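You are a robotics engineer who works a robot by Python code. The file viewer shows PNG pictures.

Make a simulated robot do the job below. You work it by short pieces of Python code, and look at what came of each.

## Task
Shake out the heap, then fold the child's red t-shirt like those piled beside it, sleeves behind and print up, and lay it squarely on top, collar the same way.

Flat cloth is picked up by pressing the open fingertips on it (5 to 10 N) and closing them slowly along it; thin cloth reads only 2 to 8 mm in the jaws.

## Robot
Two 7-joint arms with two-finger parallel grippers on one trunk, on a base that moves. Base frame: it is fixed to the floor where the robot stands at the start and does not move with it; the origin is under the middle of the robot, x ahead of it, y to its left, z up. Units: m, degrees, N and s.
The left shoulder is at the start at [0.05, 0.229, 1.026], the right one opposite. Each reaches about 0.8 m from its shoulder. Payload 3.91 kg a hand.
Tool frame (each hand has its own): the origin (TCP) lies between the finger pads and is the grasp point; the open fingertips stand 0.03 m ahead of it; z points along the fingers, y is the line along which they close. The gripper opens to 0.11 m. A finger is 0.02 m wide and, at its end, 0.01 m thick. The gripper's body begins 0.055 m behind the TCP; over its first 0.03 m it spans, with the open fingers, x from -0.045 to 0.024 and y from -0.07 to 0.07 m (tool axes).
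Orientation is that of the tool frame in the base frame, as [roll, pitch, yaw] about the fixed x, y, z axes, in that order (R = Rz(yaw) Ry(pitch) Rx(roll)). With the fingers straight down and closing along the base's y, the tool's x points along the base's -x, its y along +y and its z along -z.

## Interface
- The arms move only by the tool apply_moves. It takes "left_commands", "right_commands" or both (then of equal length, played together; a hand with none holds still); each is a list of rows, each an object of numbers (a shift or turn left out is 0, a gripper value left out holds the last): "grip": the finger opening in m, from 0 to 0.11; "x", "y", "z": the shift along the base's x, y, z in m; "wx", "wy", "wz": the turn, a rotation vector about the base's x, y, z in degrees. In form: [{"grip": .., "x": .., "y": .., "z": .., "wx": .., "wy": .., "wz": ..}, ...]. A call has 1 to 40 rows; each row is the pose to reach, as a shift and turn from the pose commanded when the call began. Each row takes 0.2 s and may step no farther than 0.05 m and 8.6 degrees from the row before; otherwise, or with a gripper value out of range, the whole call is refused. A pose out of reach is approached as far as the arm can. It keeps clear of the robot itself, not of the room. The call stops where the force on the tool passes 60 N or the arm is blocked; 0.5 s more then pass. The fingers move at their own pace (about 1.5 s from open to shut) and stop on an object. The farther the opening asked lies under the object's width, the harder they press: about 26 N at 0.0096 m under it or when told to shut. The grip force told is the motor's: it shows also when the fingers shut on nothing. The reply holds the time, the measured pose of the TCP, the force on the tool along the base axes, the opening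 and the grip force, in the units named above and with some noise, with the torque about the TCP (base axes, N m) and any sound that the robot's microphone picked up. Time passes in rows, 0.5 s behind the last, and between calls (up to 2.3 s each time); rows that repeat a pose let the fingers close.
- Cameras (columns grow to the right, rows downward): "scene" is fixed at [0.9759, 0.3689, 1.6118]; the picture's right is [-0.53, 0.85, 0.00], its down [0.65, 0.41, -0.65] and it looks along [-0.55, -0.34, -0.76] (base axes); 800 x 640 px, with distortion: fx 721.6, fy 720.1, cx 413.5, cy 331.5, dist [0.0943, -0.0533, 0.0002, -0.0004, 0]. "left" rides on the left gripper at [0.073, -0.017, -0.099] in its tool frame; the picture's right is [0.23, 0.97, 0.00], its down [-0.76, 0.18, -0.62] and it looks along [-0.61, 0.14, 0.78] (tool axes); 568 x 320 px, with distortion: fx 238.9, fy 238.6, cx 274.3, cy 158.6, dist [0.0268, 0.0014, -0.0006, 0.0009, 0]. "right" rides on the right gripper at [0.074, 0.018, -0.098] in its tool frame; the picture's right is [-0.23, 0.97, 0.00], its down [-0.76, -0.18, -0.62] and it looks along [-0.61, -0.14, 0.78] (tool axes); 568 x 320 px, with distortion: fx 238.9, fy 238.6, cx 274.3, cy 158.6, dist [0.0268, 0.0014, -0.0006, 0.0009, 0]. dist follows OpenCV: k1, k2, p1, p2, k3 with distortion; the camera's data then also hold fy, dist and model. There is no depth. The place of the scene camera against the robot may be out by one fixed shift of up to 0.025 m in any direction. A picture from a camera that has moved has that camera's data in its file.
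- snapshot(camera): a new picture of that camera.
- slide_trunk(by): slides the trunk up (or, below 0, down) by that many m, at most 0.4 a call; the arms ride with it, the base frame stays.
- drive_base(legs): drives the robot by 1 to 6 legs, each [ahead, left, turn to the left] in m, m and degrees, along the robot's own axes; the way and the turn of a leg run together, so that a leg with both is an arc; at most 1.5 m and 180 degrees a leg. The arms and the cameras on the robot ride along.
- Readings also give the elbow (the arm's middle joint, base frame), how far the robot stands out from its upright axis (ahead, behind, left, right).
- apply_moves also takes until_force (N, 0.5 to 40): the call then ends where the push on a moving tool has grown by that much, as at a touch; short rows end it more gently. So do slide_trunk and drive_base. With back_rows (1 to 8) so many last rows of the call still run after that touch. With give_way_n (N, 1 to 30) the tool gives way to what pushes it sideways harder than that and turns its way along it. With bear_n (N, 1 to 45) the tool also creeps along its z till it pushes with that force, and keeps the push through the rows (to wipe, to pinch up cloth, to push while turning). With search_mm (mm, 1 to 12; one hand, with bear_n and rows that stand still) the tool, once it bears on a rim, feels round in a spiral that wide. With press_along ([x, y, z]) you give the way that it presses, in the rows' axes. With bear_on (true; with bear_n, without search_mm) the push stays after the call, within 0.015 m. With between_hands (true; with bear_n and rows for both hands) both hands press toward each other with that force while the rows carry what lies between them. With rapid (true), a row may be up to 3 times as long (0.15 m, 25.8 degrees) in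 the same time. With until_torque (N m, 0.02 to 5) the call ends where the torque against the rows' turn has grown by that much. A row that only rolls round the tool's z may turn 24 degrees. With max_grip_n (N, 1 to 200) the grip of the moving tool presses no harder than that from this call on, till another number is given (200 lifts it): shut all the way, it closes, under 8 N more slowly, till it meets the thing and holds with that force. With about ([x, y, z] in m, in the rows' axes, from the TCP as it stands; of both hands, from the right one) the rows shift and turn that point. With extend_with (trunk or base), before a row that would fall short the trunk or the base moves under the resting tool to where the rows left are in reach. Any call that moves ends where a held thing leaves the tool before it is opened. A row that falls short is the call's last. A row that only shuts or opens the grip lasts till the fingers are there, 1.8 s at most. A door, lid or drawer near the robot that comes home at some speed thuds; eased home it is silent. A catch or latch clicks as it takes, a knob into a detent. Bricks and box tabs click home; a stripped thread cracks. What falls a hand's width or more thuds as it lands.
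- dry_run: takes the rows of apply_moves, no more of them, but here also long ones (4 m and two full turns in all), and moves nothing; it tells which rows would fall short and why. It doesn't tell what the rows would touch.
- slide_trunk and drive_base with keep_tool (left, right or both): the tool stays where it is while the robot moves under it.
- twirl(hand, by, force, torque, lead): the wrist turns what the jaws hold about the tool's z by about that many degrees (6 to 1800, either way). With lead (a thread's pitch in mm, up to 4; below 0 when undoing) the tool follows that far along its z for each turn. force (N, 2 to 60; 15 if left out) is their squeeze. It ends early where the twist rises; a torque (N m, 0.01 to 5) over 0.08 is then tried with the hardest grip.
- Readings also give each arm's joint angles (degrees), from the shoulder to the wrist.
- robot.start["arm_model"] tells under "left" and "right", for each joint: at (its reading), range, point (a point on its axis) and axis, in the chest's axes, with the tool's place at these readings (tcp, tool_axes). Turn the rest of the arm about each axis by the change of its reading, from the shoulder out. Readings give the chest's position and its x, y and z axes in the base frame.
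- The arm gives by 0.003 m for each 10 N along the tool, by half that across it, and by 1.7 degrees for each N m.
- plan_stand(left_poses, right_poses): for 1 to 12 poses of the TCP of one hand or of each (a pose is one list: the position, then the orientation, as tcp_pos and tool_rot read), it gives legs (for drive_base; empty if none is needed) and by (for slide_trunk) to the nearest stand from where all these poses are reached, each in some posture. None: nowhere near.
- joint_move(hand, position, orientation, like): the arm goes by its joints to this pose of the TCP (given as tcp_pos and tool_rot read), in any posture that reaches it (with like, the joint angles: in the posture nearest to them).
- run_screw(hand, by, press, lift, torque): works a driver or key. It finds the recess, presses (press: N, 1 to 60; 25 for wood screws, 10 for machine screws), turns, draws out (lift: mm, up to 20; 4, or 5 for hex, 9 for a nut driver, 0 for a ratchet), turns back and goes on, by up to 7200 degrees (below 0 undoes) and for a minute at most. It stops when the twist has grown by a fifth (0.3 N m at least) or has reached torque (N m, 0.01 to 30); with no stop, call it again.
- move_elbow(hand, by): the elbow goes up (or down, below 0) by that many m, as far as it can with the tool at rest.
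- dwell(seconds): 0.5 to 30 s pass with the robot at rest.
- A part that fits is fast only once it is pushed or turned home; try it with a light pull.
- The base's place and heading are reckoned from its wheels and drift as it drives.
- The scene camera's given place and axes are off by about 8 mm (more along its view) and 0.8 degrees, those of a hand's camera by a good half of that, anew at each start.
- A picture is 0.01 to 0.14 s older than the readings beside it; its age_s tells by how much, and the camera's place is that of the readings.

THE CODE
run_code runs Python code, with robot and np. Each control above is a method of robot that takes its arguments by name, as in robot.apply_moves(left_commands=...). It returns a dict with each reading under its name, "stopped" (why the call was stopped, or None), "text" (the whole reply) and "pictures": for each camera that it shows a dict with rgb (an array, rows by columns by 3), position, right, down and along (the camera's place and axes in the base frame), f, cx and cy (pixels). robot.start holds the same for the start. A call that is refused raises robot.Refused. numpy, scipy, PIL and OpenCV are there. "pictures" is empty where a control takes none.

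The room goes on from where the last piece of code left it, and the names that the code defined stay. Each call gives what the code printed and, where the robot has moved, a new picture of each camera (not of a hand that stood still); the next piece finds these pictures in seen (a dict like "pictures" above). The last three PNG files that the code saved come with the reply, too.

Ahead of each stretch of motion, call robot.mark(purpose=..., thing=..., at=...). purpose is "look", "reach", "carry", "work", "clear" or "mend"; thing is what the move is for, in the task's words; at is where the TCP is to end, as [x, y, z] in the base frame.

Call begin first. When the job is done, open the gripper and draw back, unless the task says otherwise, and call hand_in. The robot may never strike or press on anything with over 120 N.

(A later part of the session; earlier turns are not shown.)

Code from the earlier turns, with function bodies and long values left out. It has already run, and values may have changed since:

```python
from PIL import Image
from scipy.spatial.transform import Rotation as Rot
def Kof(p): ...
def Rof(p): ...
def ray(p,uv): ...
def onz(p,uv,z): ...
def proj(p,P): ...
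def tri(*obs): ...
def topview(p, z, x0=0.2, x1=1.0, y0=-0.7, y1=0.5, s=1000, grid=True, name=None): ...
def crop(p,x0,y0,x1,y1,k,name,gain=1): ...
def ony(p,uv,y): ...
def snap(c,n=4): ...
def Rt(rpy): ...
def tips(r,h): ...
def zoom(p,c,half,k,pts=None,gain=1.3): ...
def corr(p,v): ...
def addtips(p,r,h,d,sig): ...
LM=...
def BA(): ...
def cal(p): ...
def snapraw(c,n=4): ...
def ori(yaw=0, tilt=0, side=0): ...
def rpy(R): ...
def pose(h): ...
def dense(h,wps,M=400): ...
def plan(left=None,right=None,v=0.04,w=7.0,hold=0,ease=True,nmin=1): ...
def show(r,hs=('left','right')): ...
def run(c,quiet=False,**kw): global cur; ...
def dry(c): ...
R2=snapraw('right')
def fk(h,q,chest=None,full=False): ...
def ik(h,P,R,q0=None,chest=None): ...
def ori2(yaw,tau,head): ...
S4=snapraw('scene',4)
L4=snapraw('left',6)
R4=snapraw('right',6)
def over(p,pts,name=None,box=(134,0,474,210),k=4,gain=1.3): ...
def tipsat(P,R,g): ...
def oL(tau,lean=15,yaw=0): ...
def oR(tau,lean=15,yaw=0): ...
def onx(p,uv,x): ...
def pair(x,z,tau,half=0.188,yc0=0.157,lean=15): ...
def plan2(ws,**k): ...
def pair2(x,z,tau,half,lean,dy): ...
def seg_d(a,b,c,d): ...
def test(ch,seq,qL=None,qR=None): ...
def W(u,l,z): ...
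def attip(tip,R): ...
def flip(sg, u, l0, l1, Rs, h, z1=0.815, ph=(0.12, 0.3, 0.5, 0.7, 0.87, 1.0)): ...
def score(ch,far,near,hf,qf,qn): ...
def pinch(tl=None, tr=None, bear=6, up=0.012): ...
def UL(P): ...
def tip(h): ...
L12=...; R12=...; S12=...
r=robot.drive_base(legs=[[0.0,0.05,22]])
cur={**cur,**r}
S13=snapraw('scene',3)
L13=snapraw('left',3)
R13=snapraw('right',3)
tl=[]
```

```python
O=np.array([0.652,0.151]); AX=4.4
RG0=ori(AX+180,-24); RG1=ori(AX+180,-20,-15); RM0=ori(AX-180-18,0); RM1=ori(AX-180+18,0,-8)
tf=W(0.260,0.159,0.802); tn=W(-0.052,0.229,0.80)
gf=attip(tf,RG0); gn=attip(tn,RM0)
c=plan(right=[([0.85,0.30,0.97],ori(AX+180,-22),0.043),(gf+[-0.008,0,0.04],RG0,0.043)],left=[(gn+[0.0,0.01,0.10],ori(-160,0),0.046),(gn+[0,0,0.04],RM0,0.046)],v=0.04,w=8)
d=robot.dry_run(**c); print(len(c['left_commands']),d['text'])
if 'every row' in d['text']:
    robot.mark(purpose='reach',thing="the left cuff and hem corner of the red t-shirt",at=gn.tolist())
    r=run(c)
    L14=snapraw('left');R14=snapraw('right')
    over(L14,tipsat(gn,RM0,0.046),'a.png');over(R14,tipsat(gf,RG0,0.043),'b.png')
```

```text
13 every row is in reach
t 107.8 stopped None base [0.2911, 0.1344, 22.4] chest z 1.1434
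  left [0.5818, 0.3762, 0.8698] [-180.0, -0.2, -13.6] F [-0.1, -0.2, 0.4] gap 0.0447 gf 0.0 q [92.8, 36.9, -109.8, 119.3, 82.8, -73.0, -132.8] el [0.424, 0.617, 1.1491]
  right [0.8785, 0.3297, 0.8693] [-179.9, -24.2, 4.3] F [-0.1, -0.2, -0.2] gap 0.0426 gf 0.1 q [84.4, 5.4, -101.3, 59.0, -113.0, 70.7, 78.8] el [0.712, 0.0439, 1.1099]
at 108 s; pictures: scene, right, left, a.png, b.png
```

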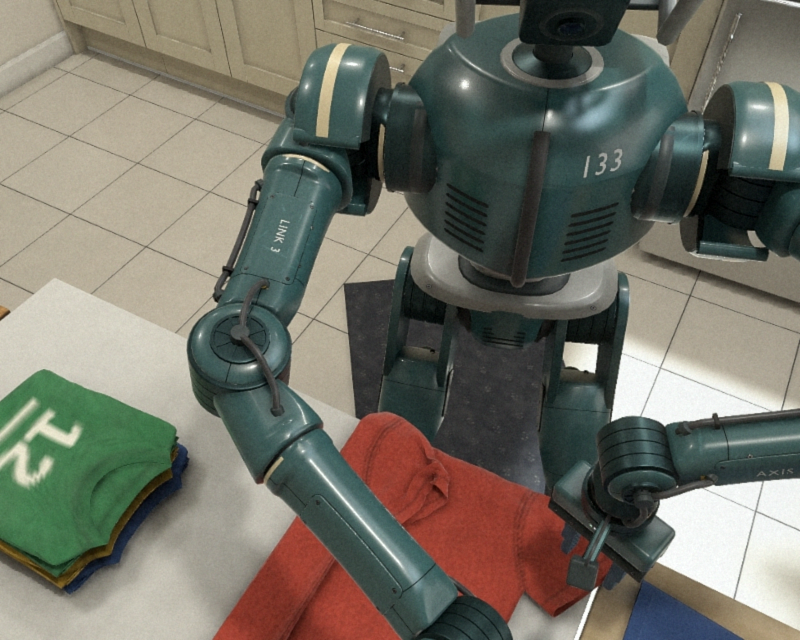

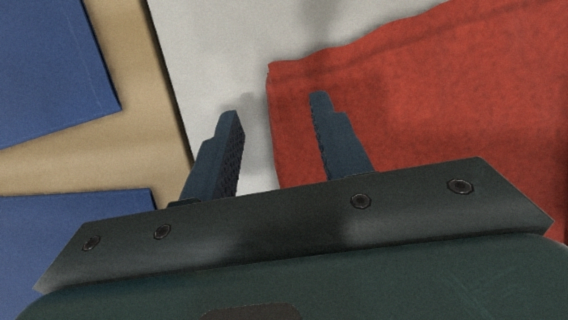

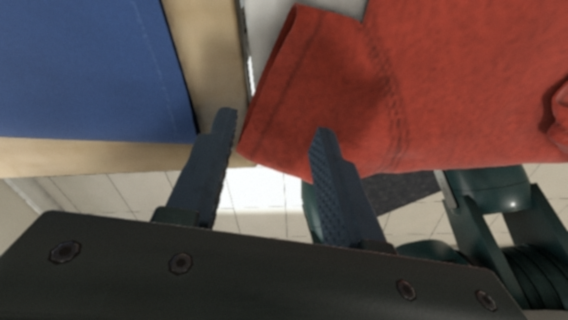

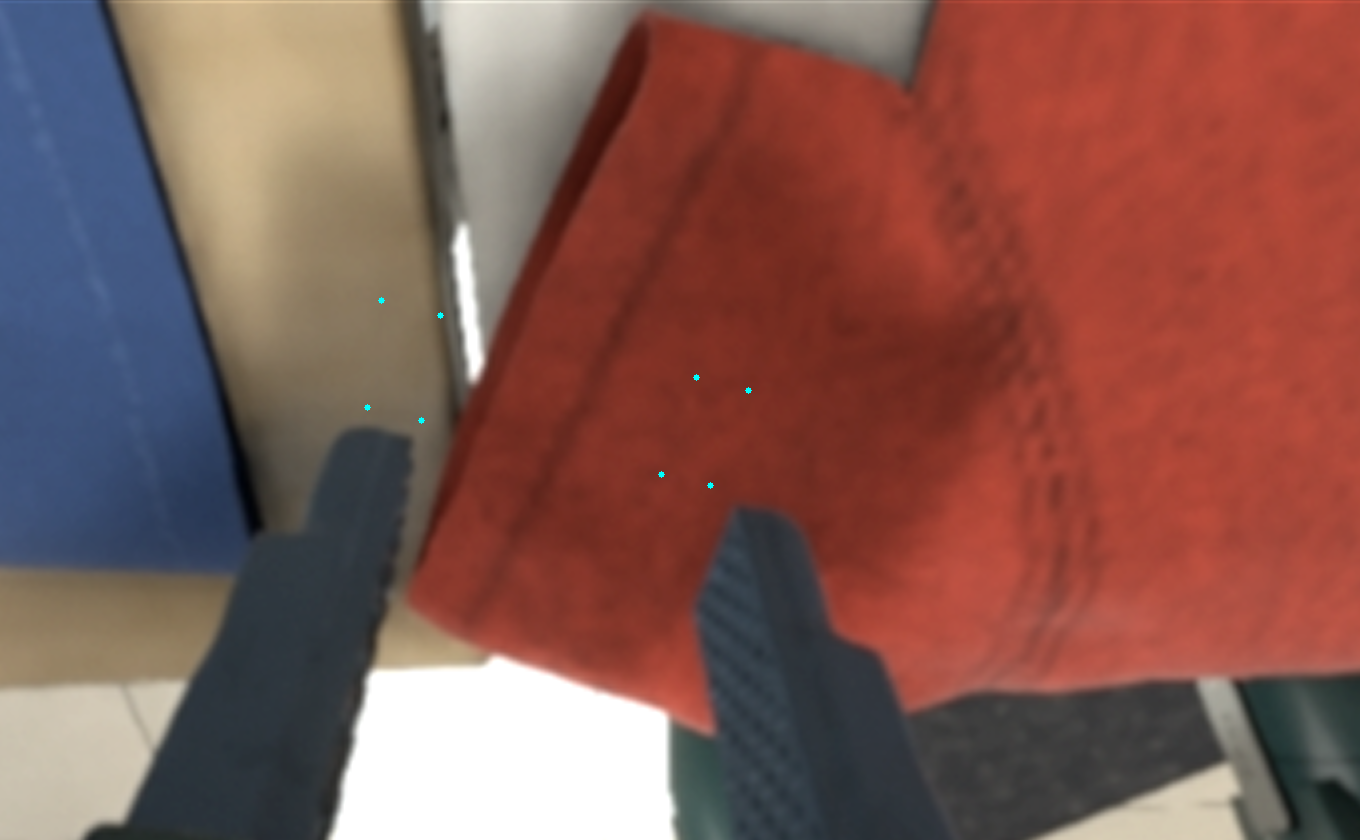

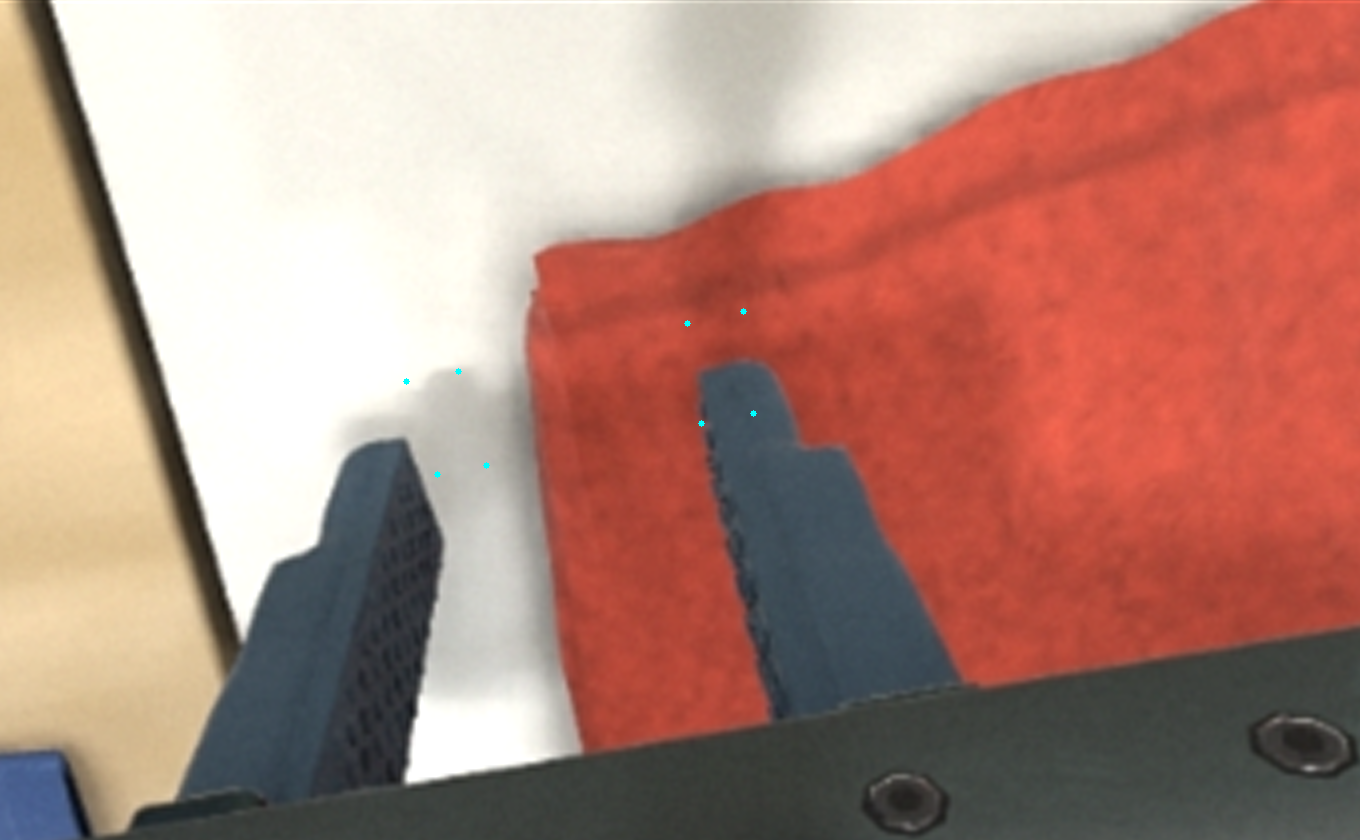

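```python
def pinch(tl=None,tr=None,bear=6,up=0.012):
    # t = (tip target, R, opening, shift while closing)
    w={}
    for h,t in(('left',tl),('right',tr)):
        if t is not None: w[h]=[(attip(t[0],t[1])-up/abs(t[1][2,2])*t[1][:,2],t[1],t[2])]
    run(plan(**w,v=0.02),quiet=True)
    c={}
    for h,t in(('left',tl),('right',tr)):
        if t is not None:
            sh=np.array(t[3]); c[h+'_commands']=[dict(grip=t[2])]*3+[dict(grip=float(t[2]*(1-s)),x=float(sh[0]*s2),y=float(sh[1]*s2)) for s,s2 in zip(list(np.linspace(0,1,8)[1:])+[1,1],[0.05,0.2,0.35,0.5,0.65,0.8,0.95,1,1])]
    return run(c,bear_n=bear)
def dirv(a): return np.array([np.cos(np.radians(a)),np.sin(np.radians(a))])
robot.mark(purpose='reach',thing="the left cuff and hem corner of the red t-shirt",at=gn.tolist())
r=pinch((W(-0.052,0.229,0.80),RM0,0.046,0.013*dirv(AX-18-90)),(W(0.268,0.159,0.803),RG0,0.043,0.013*dirv(AX-90)))
print(UL(tip('left')),UL(tip('right')))
S15=snapraw('scene',2);L15=snapraw('left',2);R15=snapraw('right',2)
Image.fromarray(np.hstack([topview(cal(p),0.804,0.45,1.05,-0.0,0.45,1200) for p in (S15,R15)])).save('a.png')
```

```text
t 111.5 stopped None base [0.2911, 0.1344, 22.4] chest z 1.1435
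  left [0.5796, 0.3625, 0.8306] [179.9, -0.1, -13.5] F [0.7, 1.1, 4.1] gap 0.0034 gf 19.9 q [87.6, 33.7, -111.9, 117.0, 77.2, -70.3, -129.9] el [0.438, 0.6059, 1.1251]
  right [0.8954, 0.3177, 0.8345] [-179.6, -24.2, 4.1] F [-0.5, 1.8, 7.1] gap 0.0029 gf 24.7 q [80.7, 5.4, -102.1, 54.0, -114.2, 66.1, 76.0] el [0.7099, 0.0428, 1.089]
[-0.0559  0.2164  0.8006] [0.2678 0.1477 0.8071]
at 111 s; pictures: scene, right, left, a.png
```

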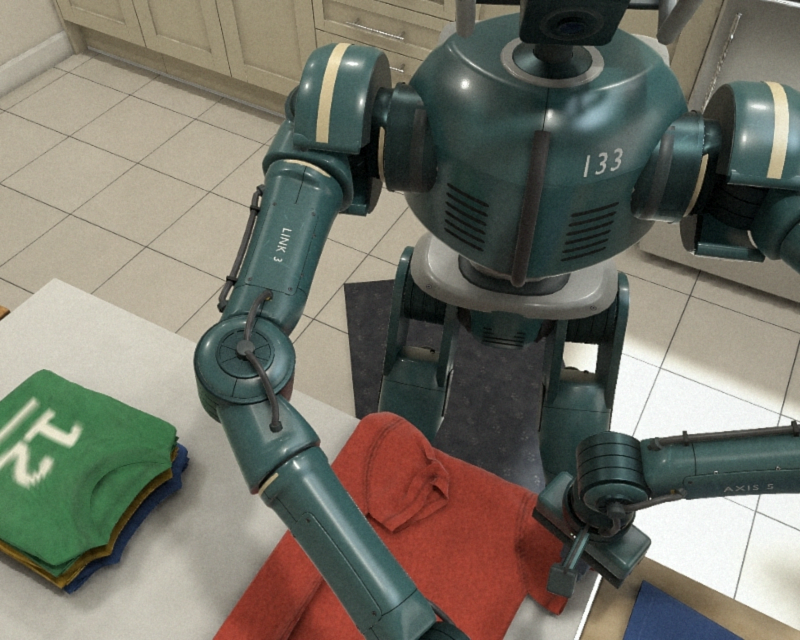

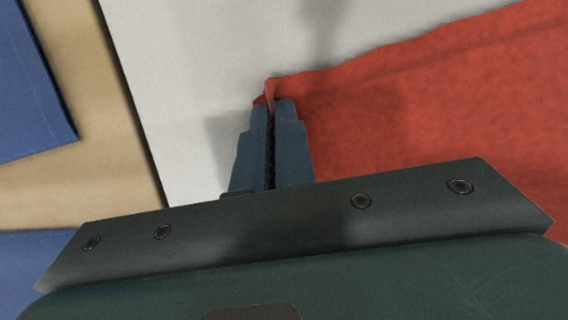

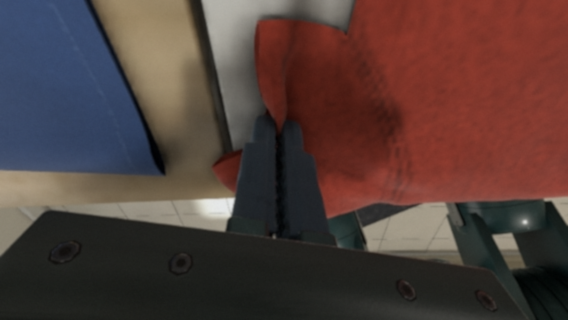

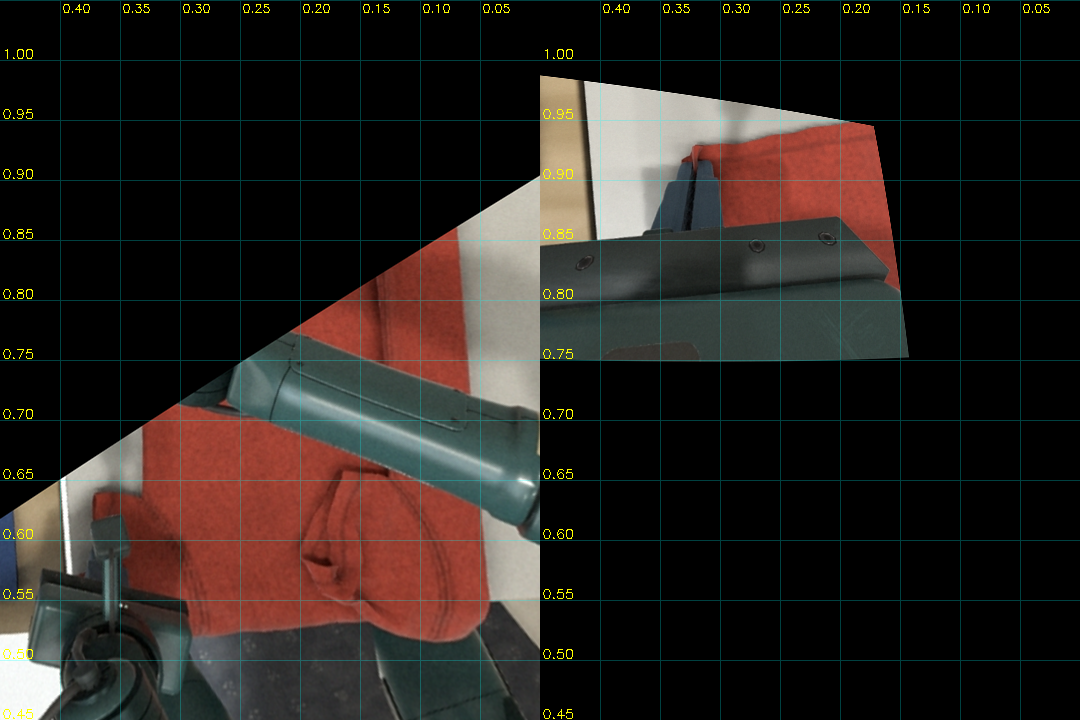

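```python
far=flip(1,0.269,0.1477,0.055,(RG0,RG1),0.040,z1=0.824); near=flip(1,-0.057,0.2164,-0.012,(RM0,RM1),0.085,z1=0.828)
far=[(w[0]+[0,0,0.004*(1-i/5)],w[1],w[2]) for i,w in enumerate(far)]
c=plan(right=far,left=near,v=0.022)
d=robot.dry_run(**c); print(len(c['left_commands']),d['text'])
if 'every row' in d['text']:
    robot.mark(purpose='work',thing="fold the red t-shirt's left side and sleeve onto its back",at=near[-1][0].tolist())
    r=run(c); print(UL(tip('left')),UL(tip('right')))
    S16=snapraw('scene',2);L16=snapraw('left',2);R16=snapraw('right',2)
    Image.fromarray(np.hstack([topview(cal(p),0.808,0.45,1.05,-0.0,0.40,1400) for p in (S16,L16,R16)])).save('a.png')
```

```text
16 every row is in reach
t 115.1 stopped None base [0.2911, 0.1344, 22.4] chest z 1.147
  left [0.5977, 0.1303, 0.8551] [-172.0, 0.3, 22.4] F [0.2, 0.0, 0.2] gap 0.0034 gf 19.1 q [86.8, -12.9, -106.4, 92.2, 88.7, -82.2, -74.3] el [0.558, 0.391, 1.1249]
  right [0.9068, 0.2163, 0.8476] [-165.5, -19.7, 4.7] F [-0.4, 0.2, 0.1] gap 0.0029 gf 24.3 q [79.5, 32.5, -96.7, 78.0, -109.5, 54.9, 67.5] el [0.727, -0.1011, 1.095]
[-0.0572 -0.0126  0.8254] [0.2688 0.0531 0.8203]
at 115 s; pictures: scene, right, left, a.png
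```

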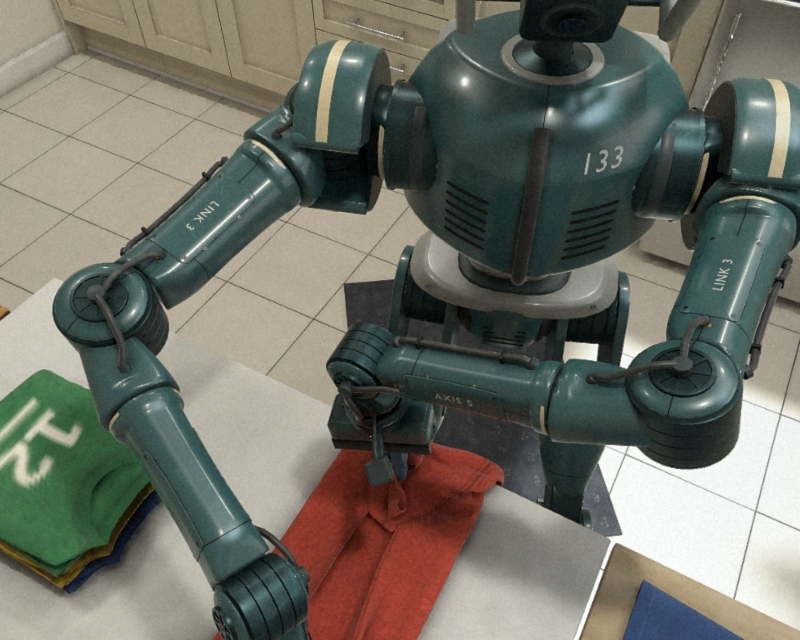

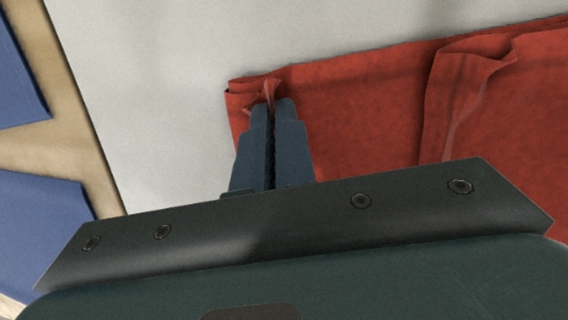

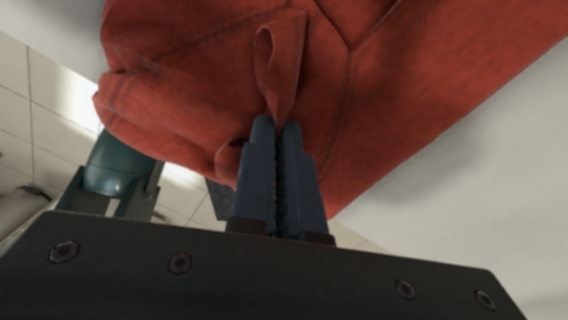

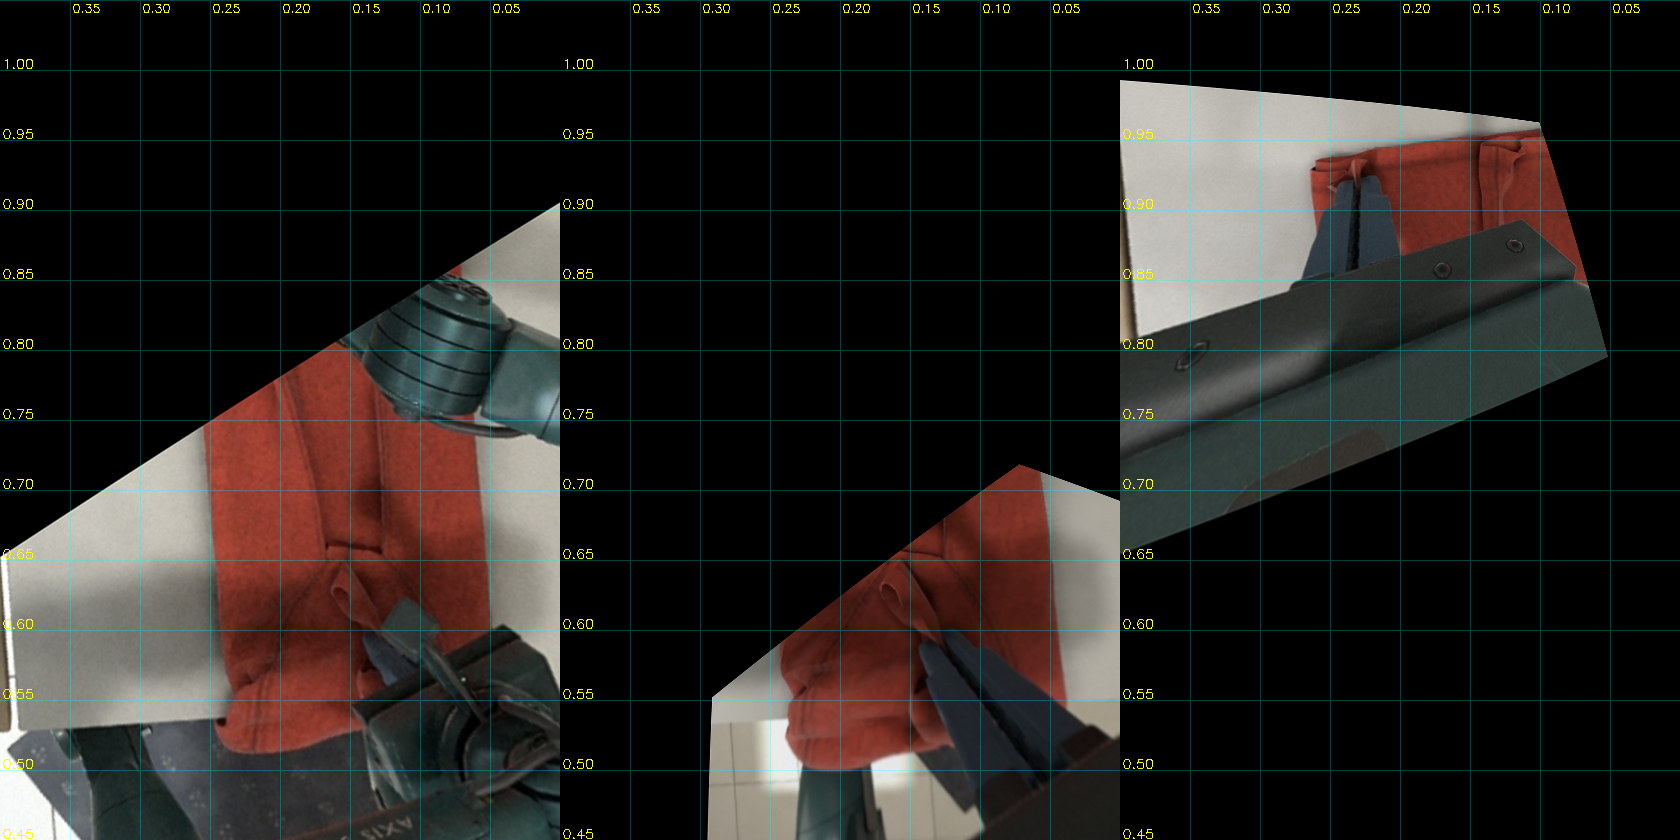

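```python
S16=snapraw('scene',5);L16=snapraw('left',5)
crop(S16,330,410,530,560,6,'a.png',1.7); crop(L16,80,0,400,220,4,'b.png',2.0)
```

```text
at 115 s; pictures: a.png, b.png
```

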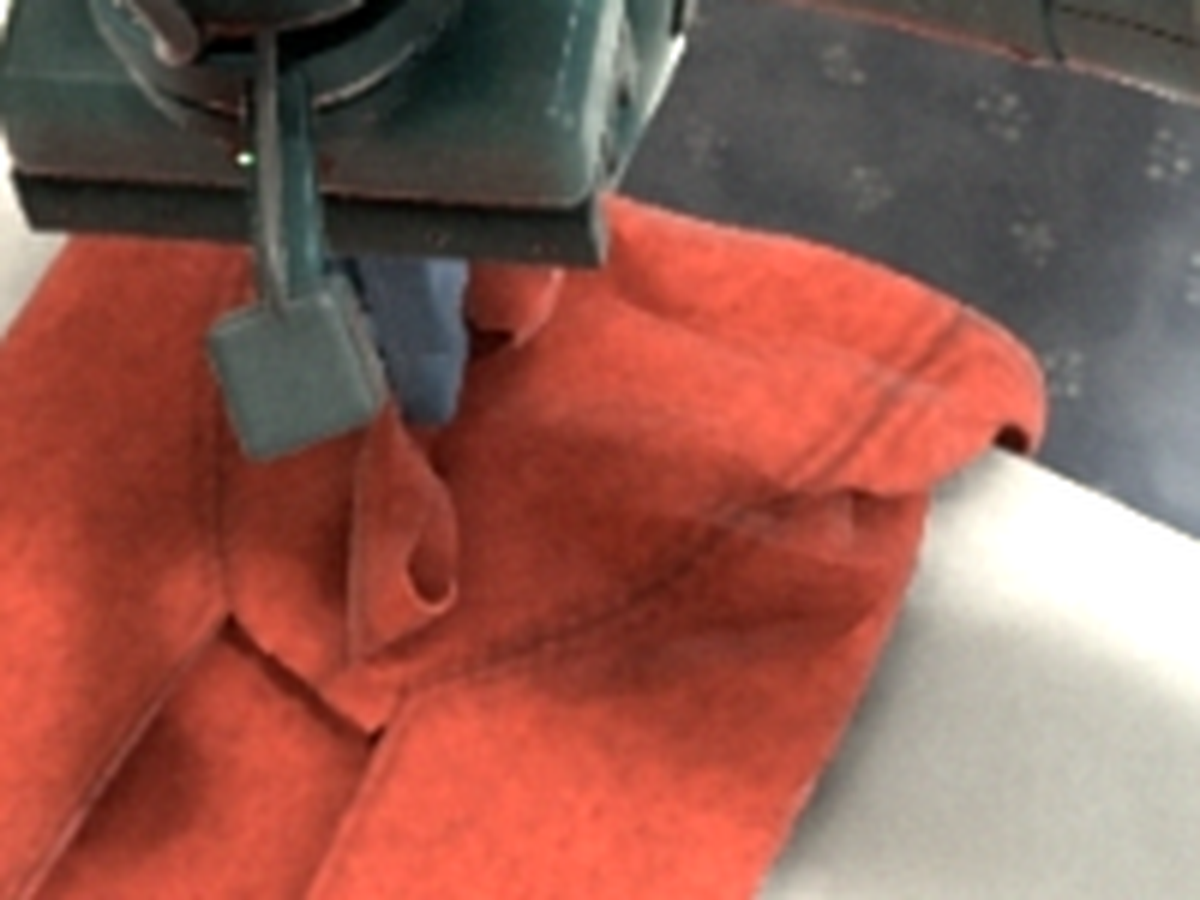

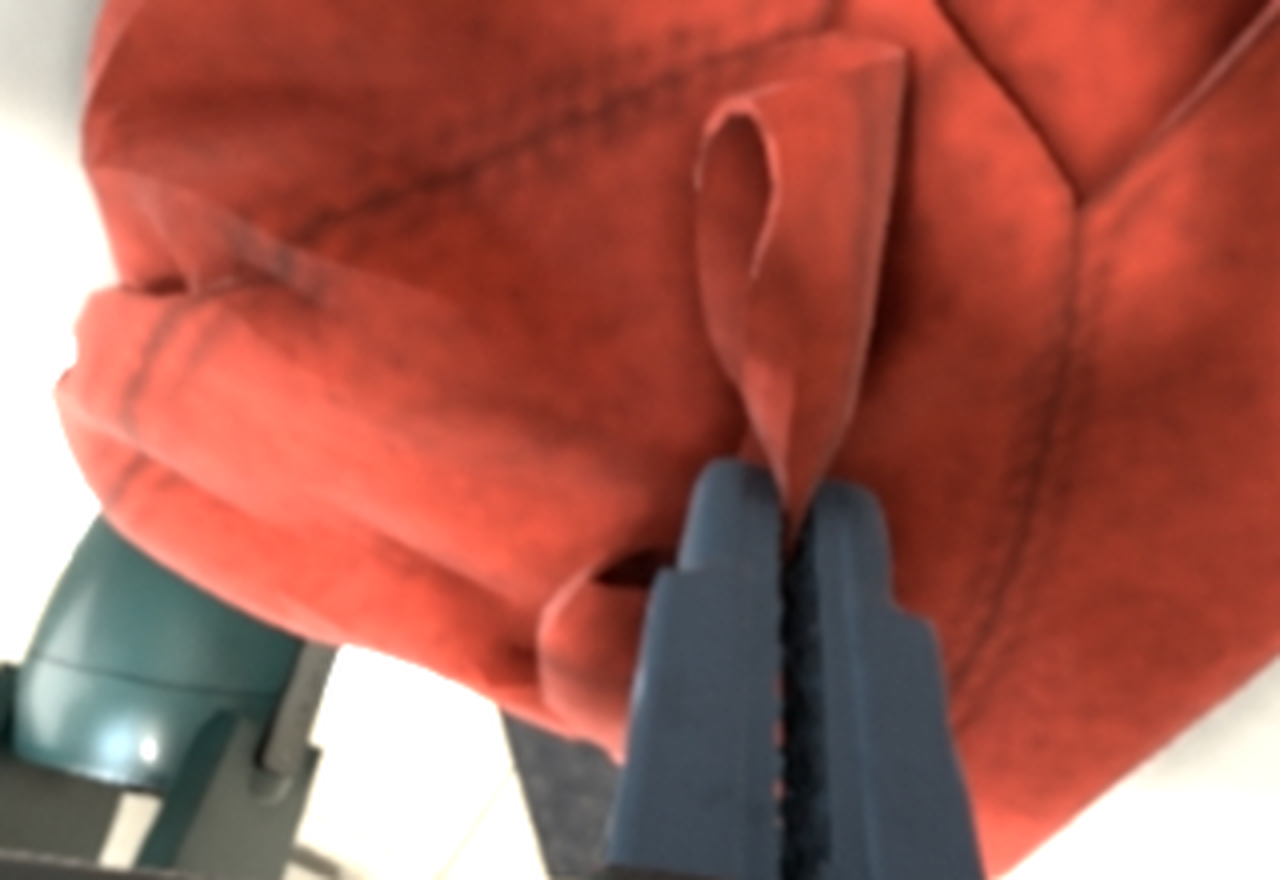

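```python
def relplane(p,uv,yrel,base):
    o,d=ray(cal(p),uv); R=Rot.from_euler('z',base[2],degrees=True).as_matrix(); o=R.T@(o-[base[0],base[1],0]); d=R.T@d
    return (o+d*(yrel-o[1])/d[1]).round(3)
b=[0.2912,0.1341,22.4]
for yr in (0.12,0.16,0.2):
    print(yr,[relplane(L13,uv,yr,b)[[0,2]].tolist() for uv in [(203,35),(212,62),(150,95),(120,117),(80,127),(50,140)]])
crop(L13,0,0,260,230,5,'a.png',1.6)
for x in (0.325,0.335):
    print(x); test([x,0.10,1.146,5],[((attip(W(0.283,0.062,0.80),oL(0,15,AX)),oL(0,15,AX)),(attip(W(0.283,-0.062,0.80),oR(0,15,AX)),oR(0,15,AX))),
                                 ((attip(W(0.305,0.062,0.815),oL(12,15,AX)),oL(12,15,AX)),(attip(W(0.305,-0.062,0.815),oR(12,15,AX)),oR(12,15,AX)))],qL=[85,10,-114,40,116,-66,-67],qR=[88,7,-114,69,-76,58,147])
```

```text
0.12 [[0.16, 0.327], [0.26, 0.66], [0.176, 0.745], [0.157, 0.804], [0.092, 0.8], [0.058, 0.819]]
0.16 [[0.258, 0.64], [0.317, 0.837], [0.268, 0.887], [0.257, 0.922], [0.218, 0.92], [0.198, 0.931]]
0.2 [[0.356, 0.954], [0.374, 1.014], [0.359, 1.029], [0.356, 1.04], [0.344, 1.039], [0.338, 1.043]]
0.325
[  83.9    9.4 -111.5   40.   118.3  -64.4  -66.8] 0.0 0.0 | [  81.6    4.7 -105.8   36.6  -67.8   65.9  117.6] 0.0 0.0 arms 0.14 chest 0.43
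[  87.8   14.7 -114.4   53.2  110.7  -50.8  -59.3] 0.0 0.0 | [  85.2   10.4 -108.9   50.6  -76.    53.1  126.3] 0.0 0.0 arms 0.14 chest 0.45
0.335
[  84.9   12.  -112.3   45.9  117.4  -62.6  -63.8] 0.0 0.0 | [  82.5    7.2 -106.7   42.8  -68.6   64.2  121.1] 0.0 0.0 arms 0.14 chest 0.44
[  88.8   16.5 -115.2   57.7  109.2  -49.5  -56.5] 0.0 0.0 | [  86.1   12.  -109.8   55.1  -77.3   52.1  129.4] 0.0 0.0 arms 0.14 chest 0.45
at 115 s; pictures: a.png
```

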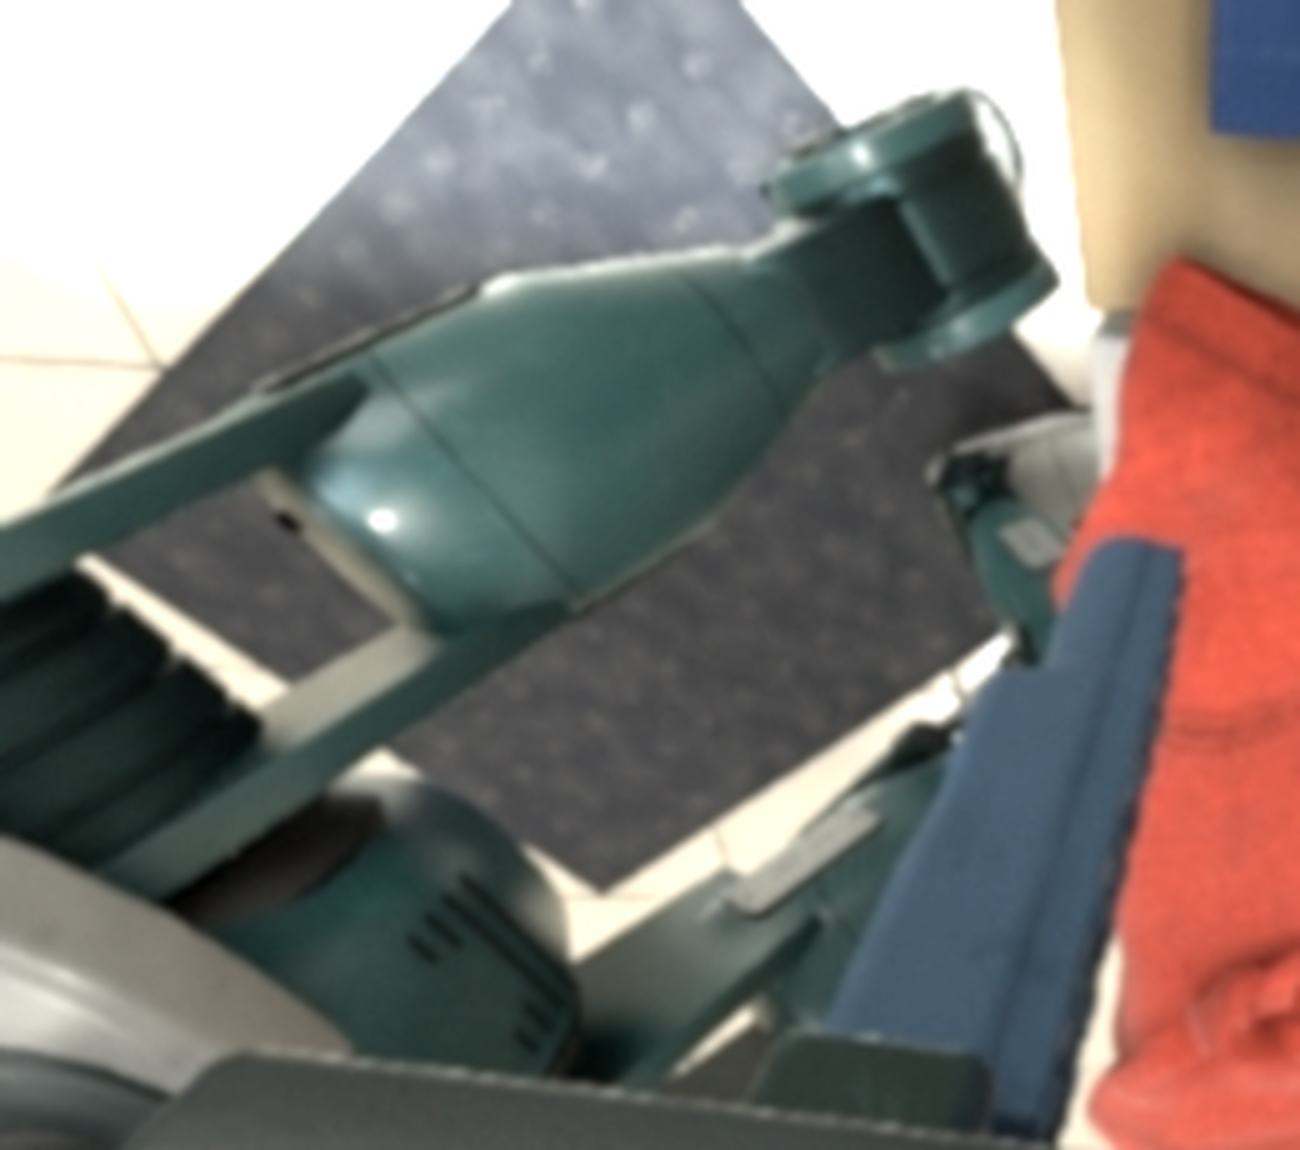

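```python
pl,Rl=pose('left');pr,Rr=pose('right')
robot.mark(purpose='clear',thing="the folded left side of the red t-shirt",at=(pl+[0,-0.02,0.05]).tolist())
c=plan(left=[(pl+[0.003,-0.010,0.001],None,0.03)],right=[(pr+[0,-0.010,0.001],None,0.03)],nmin=3,hold=1,ease=False); r=run(c,quiet=True)
c=plan(left=[(pl+[0.005,-0.015,0.05],None,0.035),([0.62,0.25,0.98],ori(-125,0),0.046),([0.68,0.43,1.0],oL(5,10,22),0.046)],
       right=[(pr+[-0.005,-0.025,0.05],None,0.035),([0.87,0.20,0.96],ori(-205,-10),0.046),([0.84,0.22,1.0],oR(8,10,22),0.046)],w=8)
d=robot.dry_run(**c); print(len(c['left_commands']),d['text'])
if 'every row' in d['text']:
    robot.mark(purpose='reach',thing="the hem of the red t-shirt",at=W(0.283,-0.062,0.83).tolist())
    r=run(c)
    r=robot.drive_base(legs=[[0.025,-0.041,-17.4]]); cur={**cur,**r}; show(r)
    S17=snapraw('scene',3); L17=snapraw('left',3); R17=snapraw('right',3)
    Image.fromarray(np.hstack([topview(cal(p),0.808,0.45,1.05,-0.0,0.35,1500) for p in (S17,L17,R17)])).save('a.png')
```

```text
15 every row is in reach
t 119.5 stopped None base [0.2911, 0.1343, 22.4] chest z 1.1467
  left [0.6806, 0.4312, 1.0002] [174.9, 10.0, 111.1] F [0.1, -0.4, -0.2] gap 0.0462 gf 0.1 q [98.3, 40.7, -93.5, 101.5, 97.2, -79.4, -30.2] el [0.4051, 0.626, 1.181]
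  right [0.8405, 0.2196, 0.9994] [-171.8, 10.1, -66.6] F [-0.3, 0.1, 0.0] gap 0.0445 gf 0.1 q [91.8, 33.4, -85.8, 85.8, -89.1, 82.4, 142.1] el [0.7312, -0.104, 1.157]
t 121.2 stopped None base [0.3219, 0.0979, 4.8] chest z 1.1468
  left [0.787, 0.2649, 1.0004] [174.9, 9.9, 93.4] F [0.1, 0.2, 0.1] gap 0.0462 gf 0.1 q [98.3, 40.7, -93.5, 101.6, 97.2, -79.5, -30.3] el [0.584, 0.5339, 1.1809]
  right [0.8758, 0.0154, 0.9997] [-171.9, 10.0, -84.0] F [-0.5, 0.3, 0.3] gap 0.0445 gf 0.0 q [91.8, 33.3, -85.8, 85.7, -89.0, 82.4, 142.0] el [0.674, -0.26, 1.157]
at 121 s; pictures: scene, right, left, a.png
```

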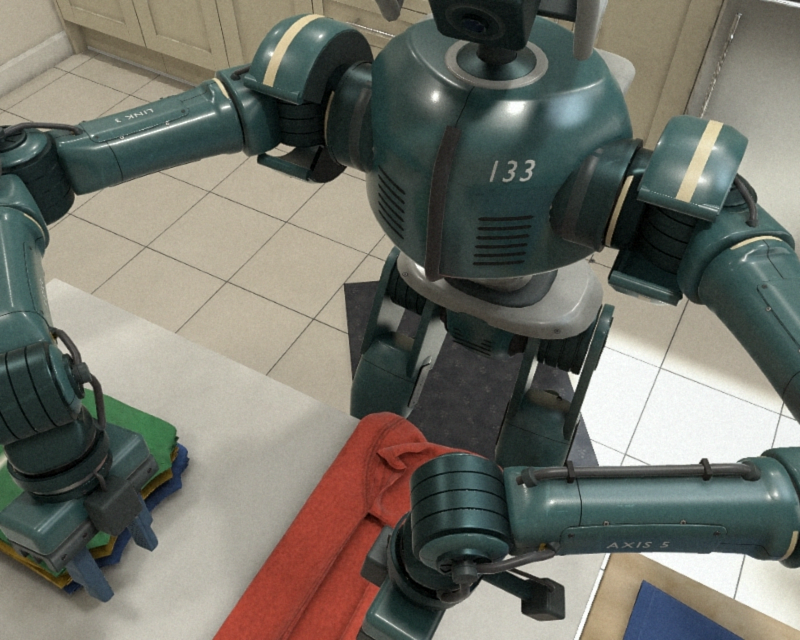

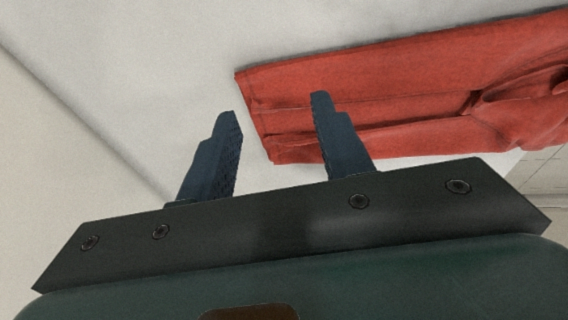

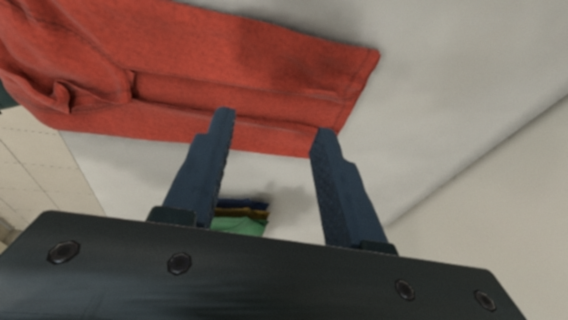

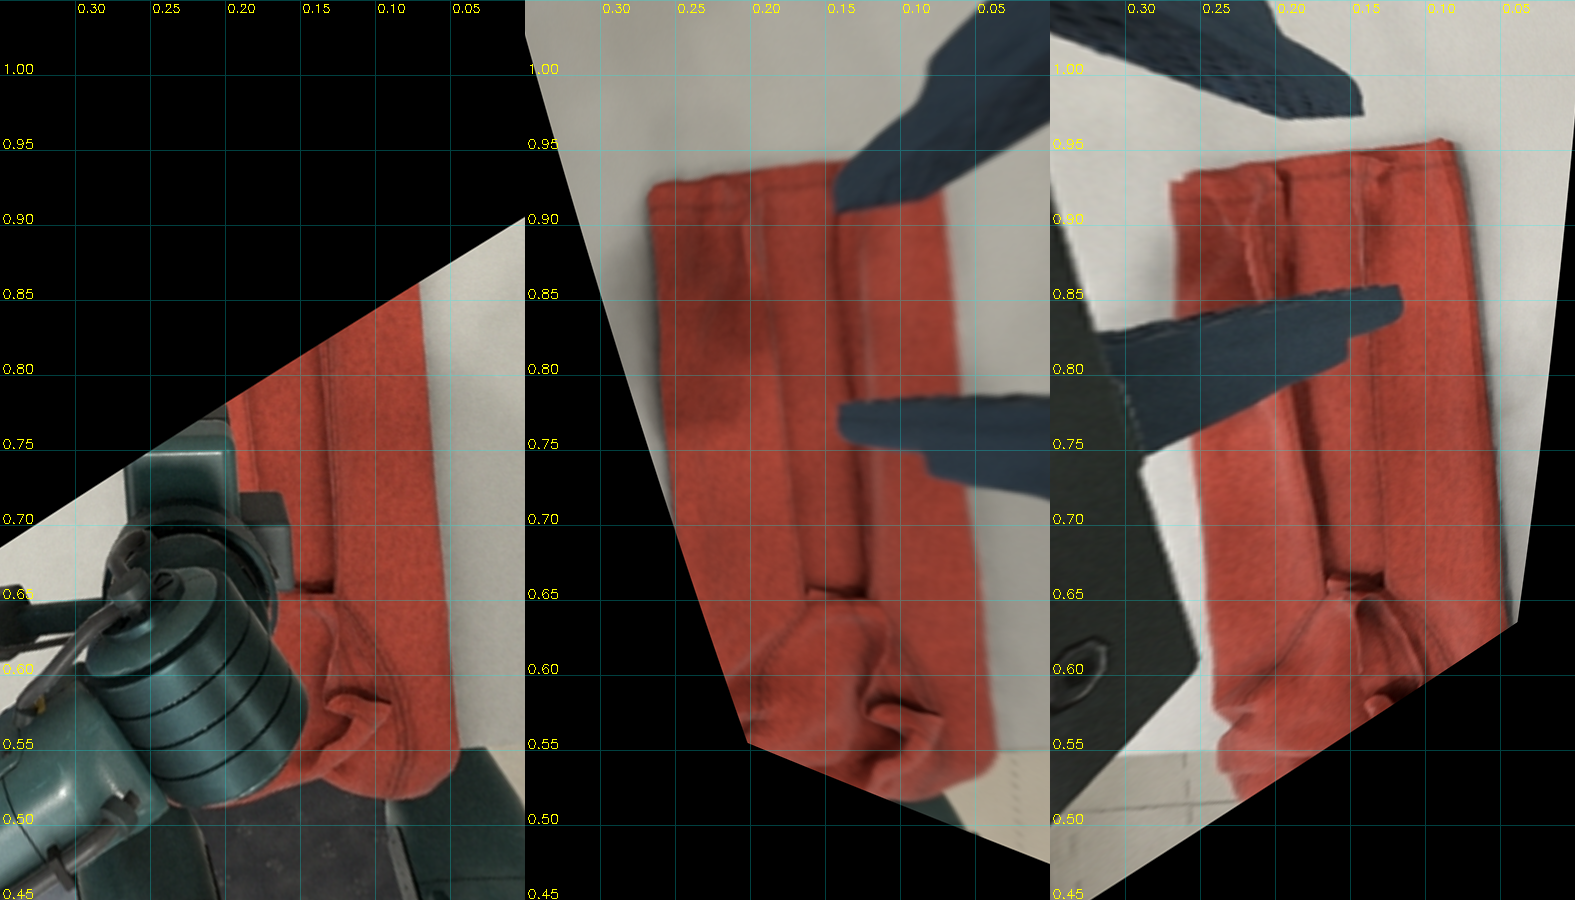

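```python
HL=oL(0,15,AX+3);HR=oR(0,15,AX+3)
tl_=W(0.289-0.016,0.064,0.803); tr_=W(0.299-0.016,-0.064,0.806)
gl=attip(tl_,HL);gr=attip(tr_,HR)
c=plan(left=[([0.89,0.26,0.93],oL(3,13,AX+2),0.048),(gl-0.04*HL[:,2],HL,0.048)],right=[([0.925,0.07,0.93],oR(3,13,AX+2),0.048),(gr-0.04*HR[:,2],HR,0.048)],v=0.035)
d=robot.dry_run(**c); print(len(c['left_commands']),d['text'])
if 'every row' in d['text']:
    robot.mark(purpose='reach',thing="the hem of the red t-shirt",at=gr.tolist())
    r=run(c)
    L18=snapraw('left');R18=snapraw('right')
    over(L18,tipsat(gl,HL,0.048),'a.png',gain=1.6);over(R18,tipsat(gr,HR,0.048),'b.png')
```

```text
7 every row is in reach
t 123.0 stopped None base [0.322, 0.0978, 4.8] chest z 1.1467
  left [0.9174, 0.2541, 0.8701] [-180.0, 14.8, 97.2] F [0.5, 0.1, 0.0] gap 0.0462 gf 0.0 q [82.0, 18.6, -93.4, 52.6, 99.9, -72.0, -56.0] el [0.644, 0.431, 1.1031]
  right [0.9409, 0.0909, 0.8732] [-179.9, 15.1, -82.6] F [-0.4, 0.2, 0.0] gap 0.0475 gf 0.1 q [79.6, 7.2, -85.9, 39.6, -85.4, 76.5, 117.6] el [0.698, -0.1231, 1.0918]
at 123 s; pictures: scene, right, left, a.png, b.png
```

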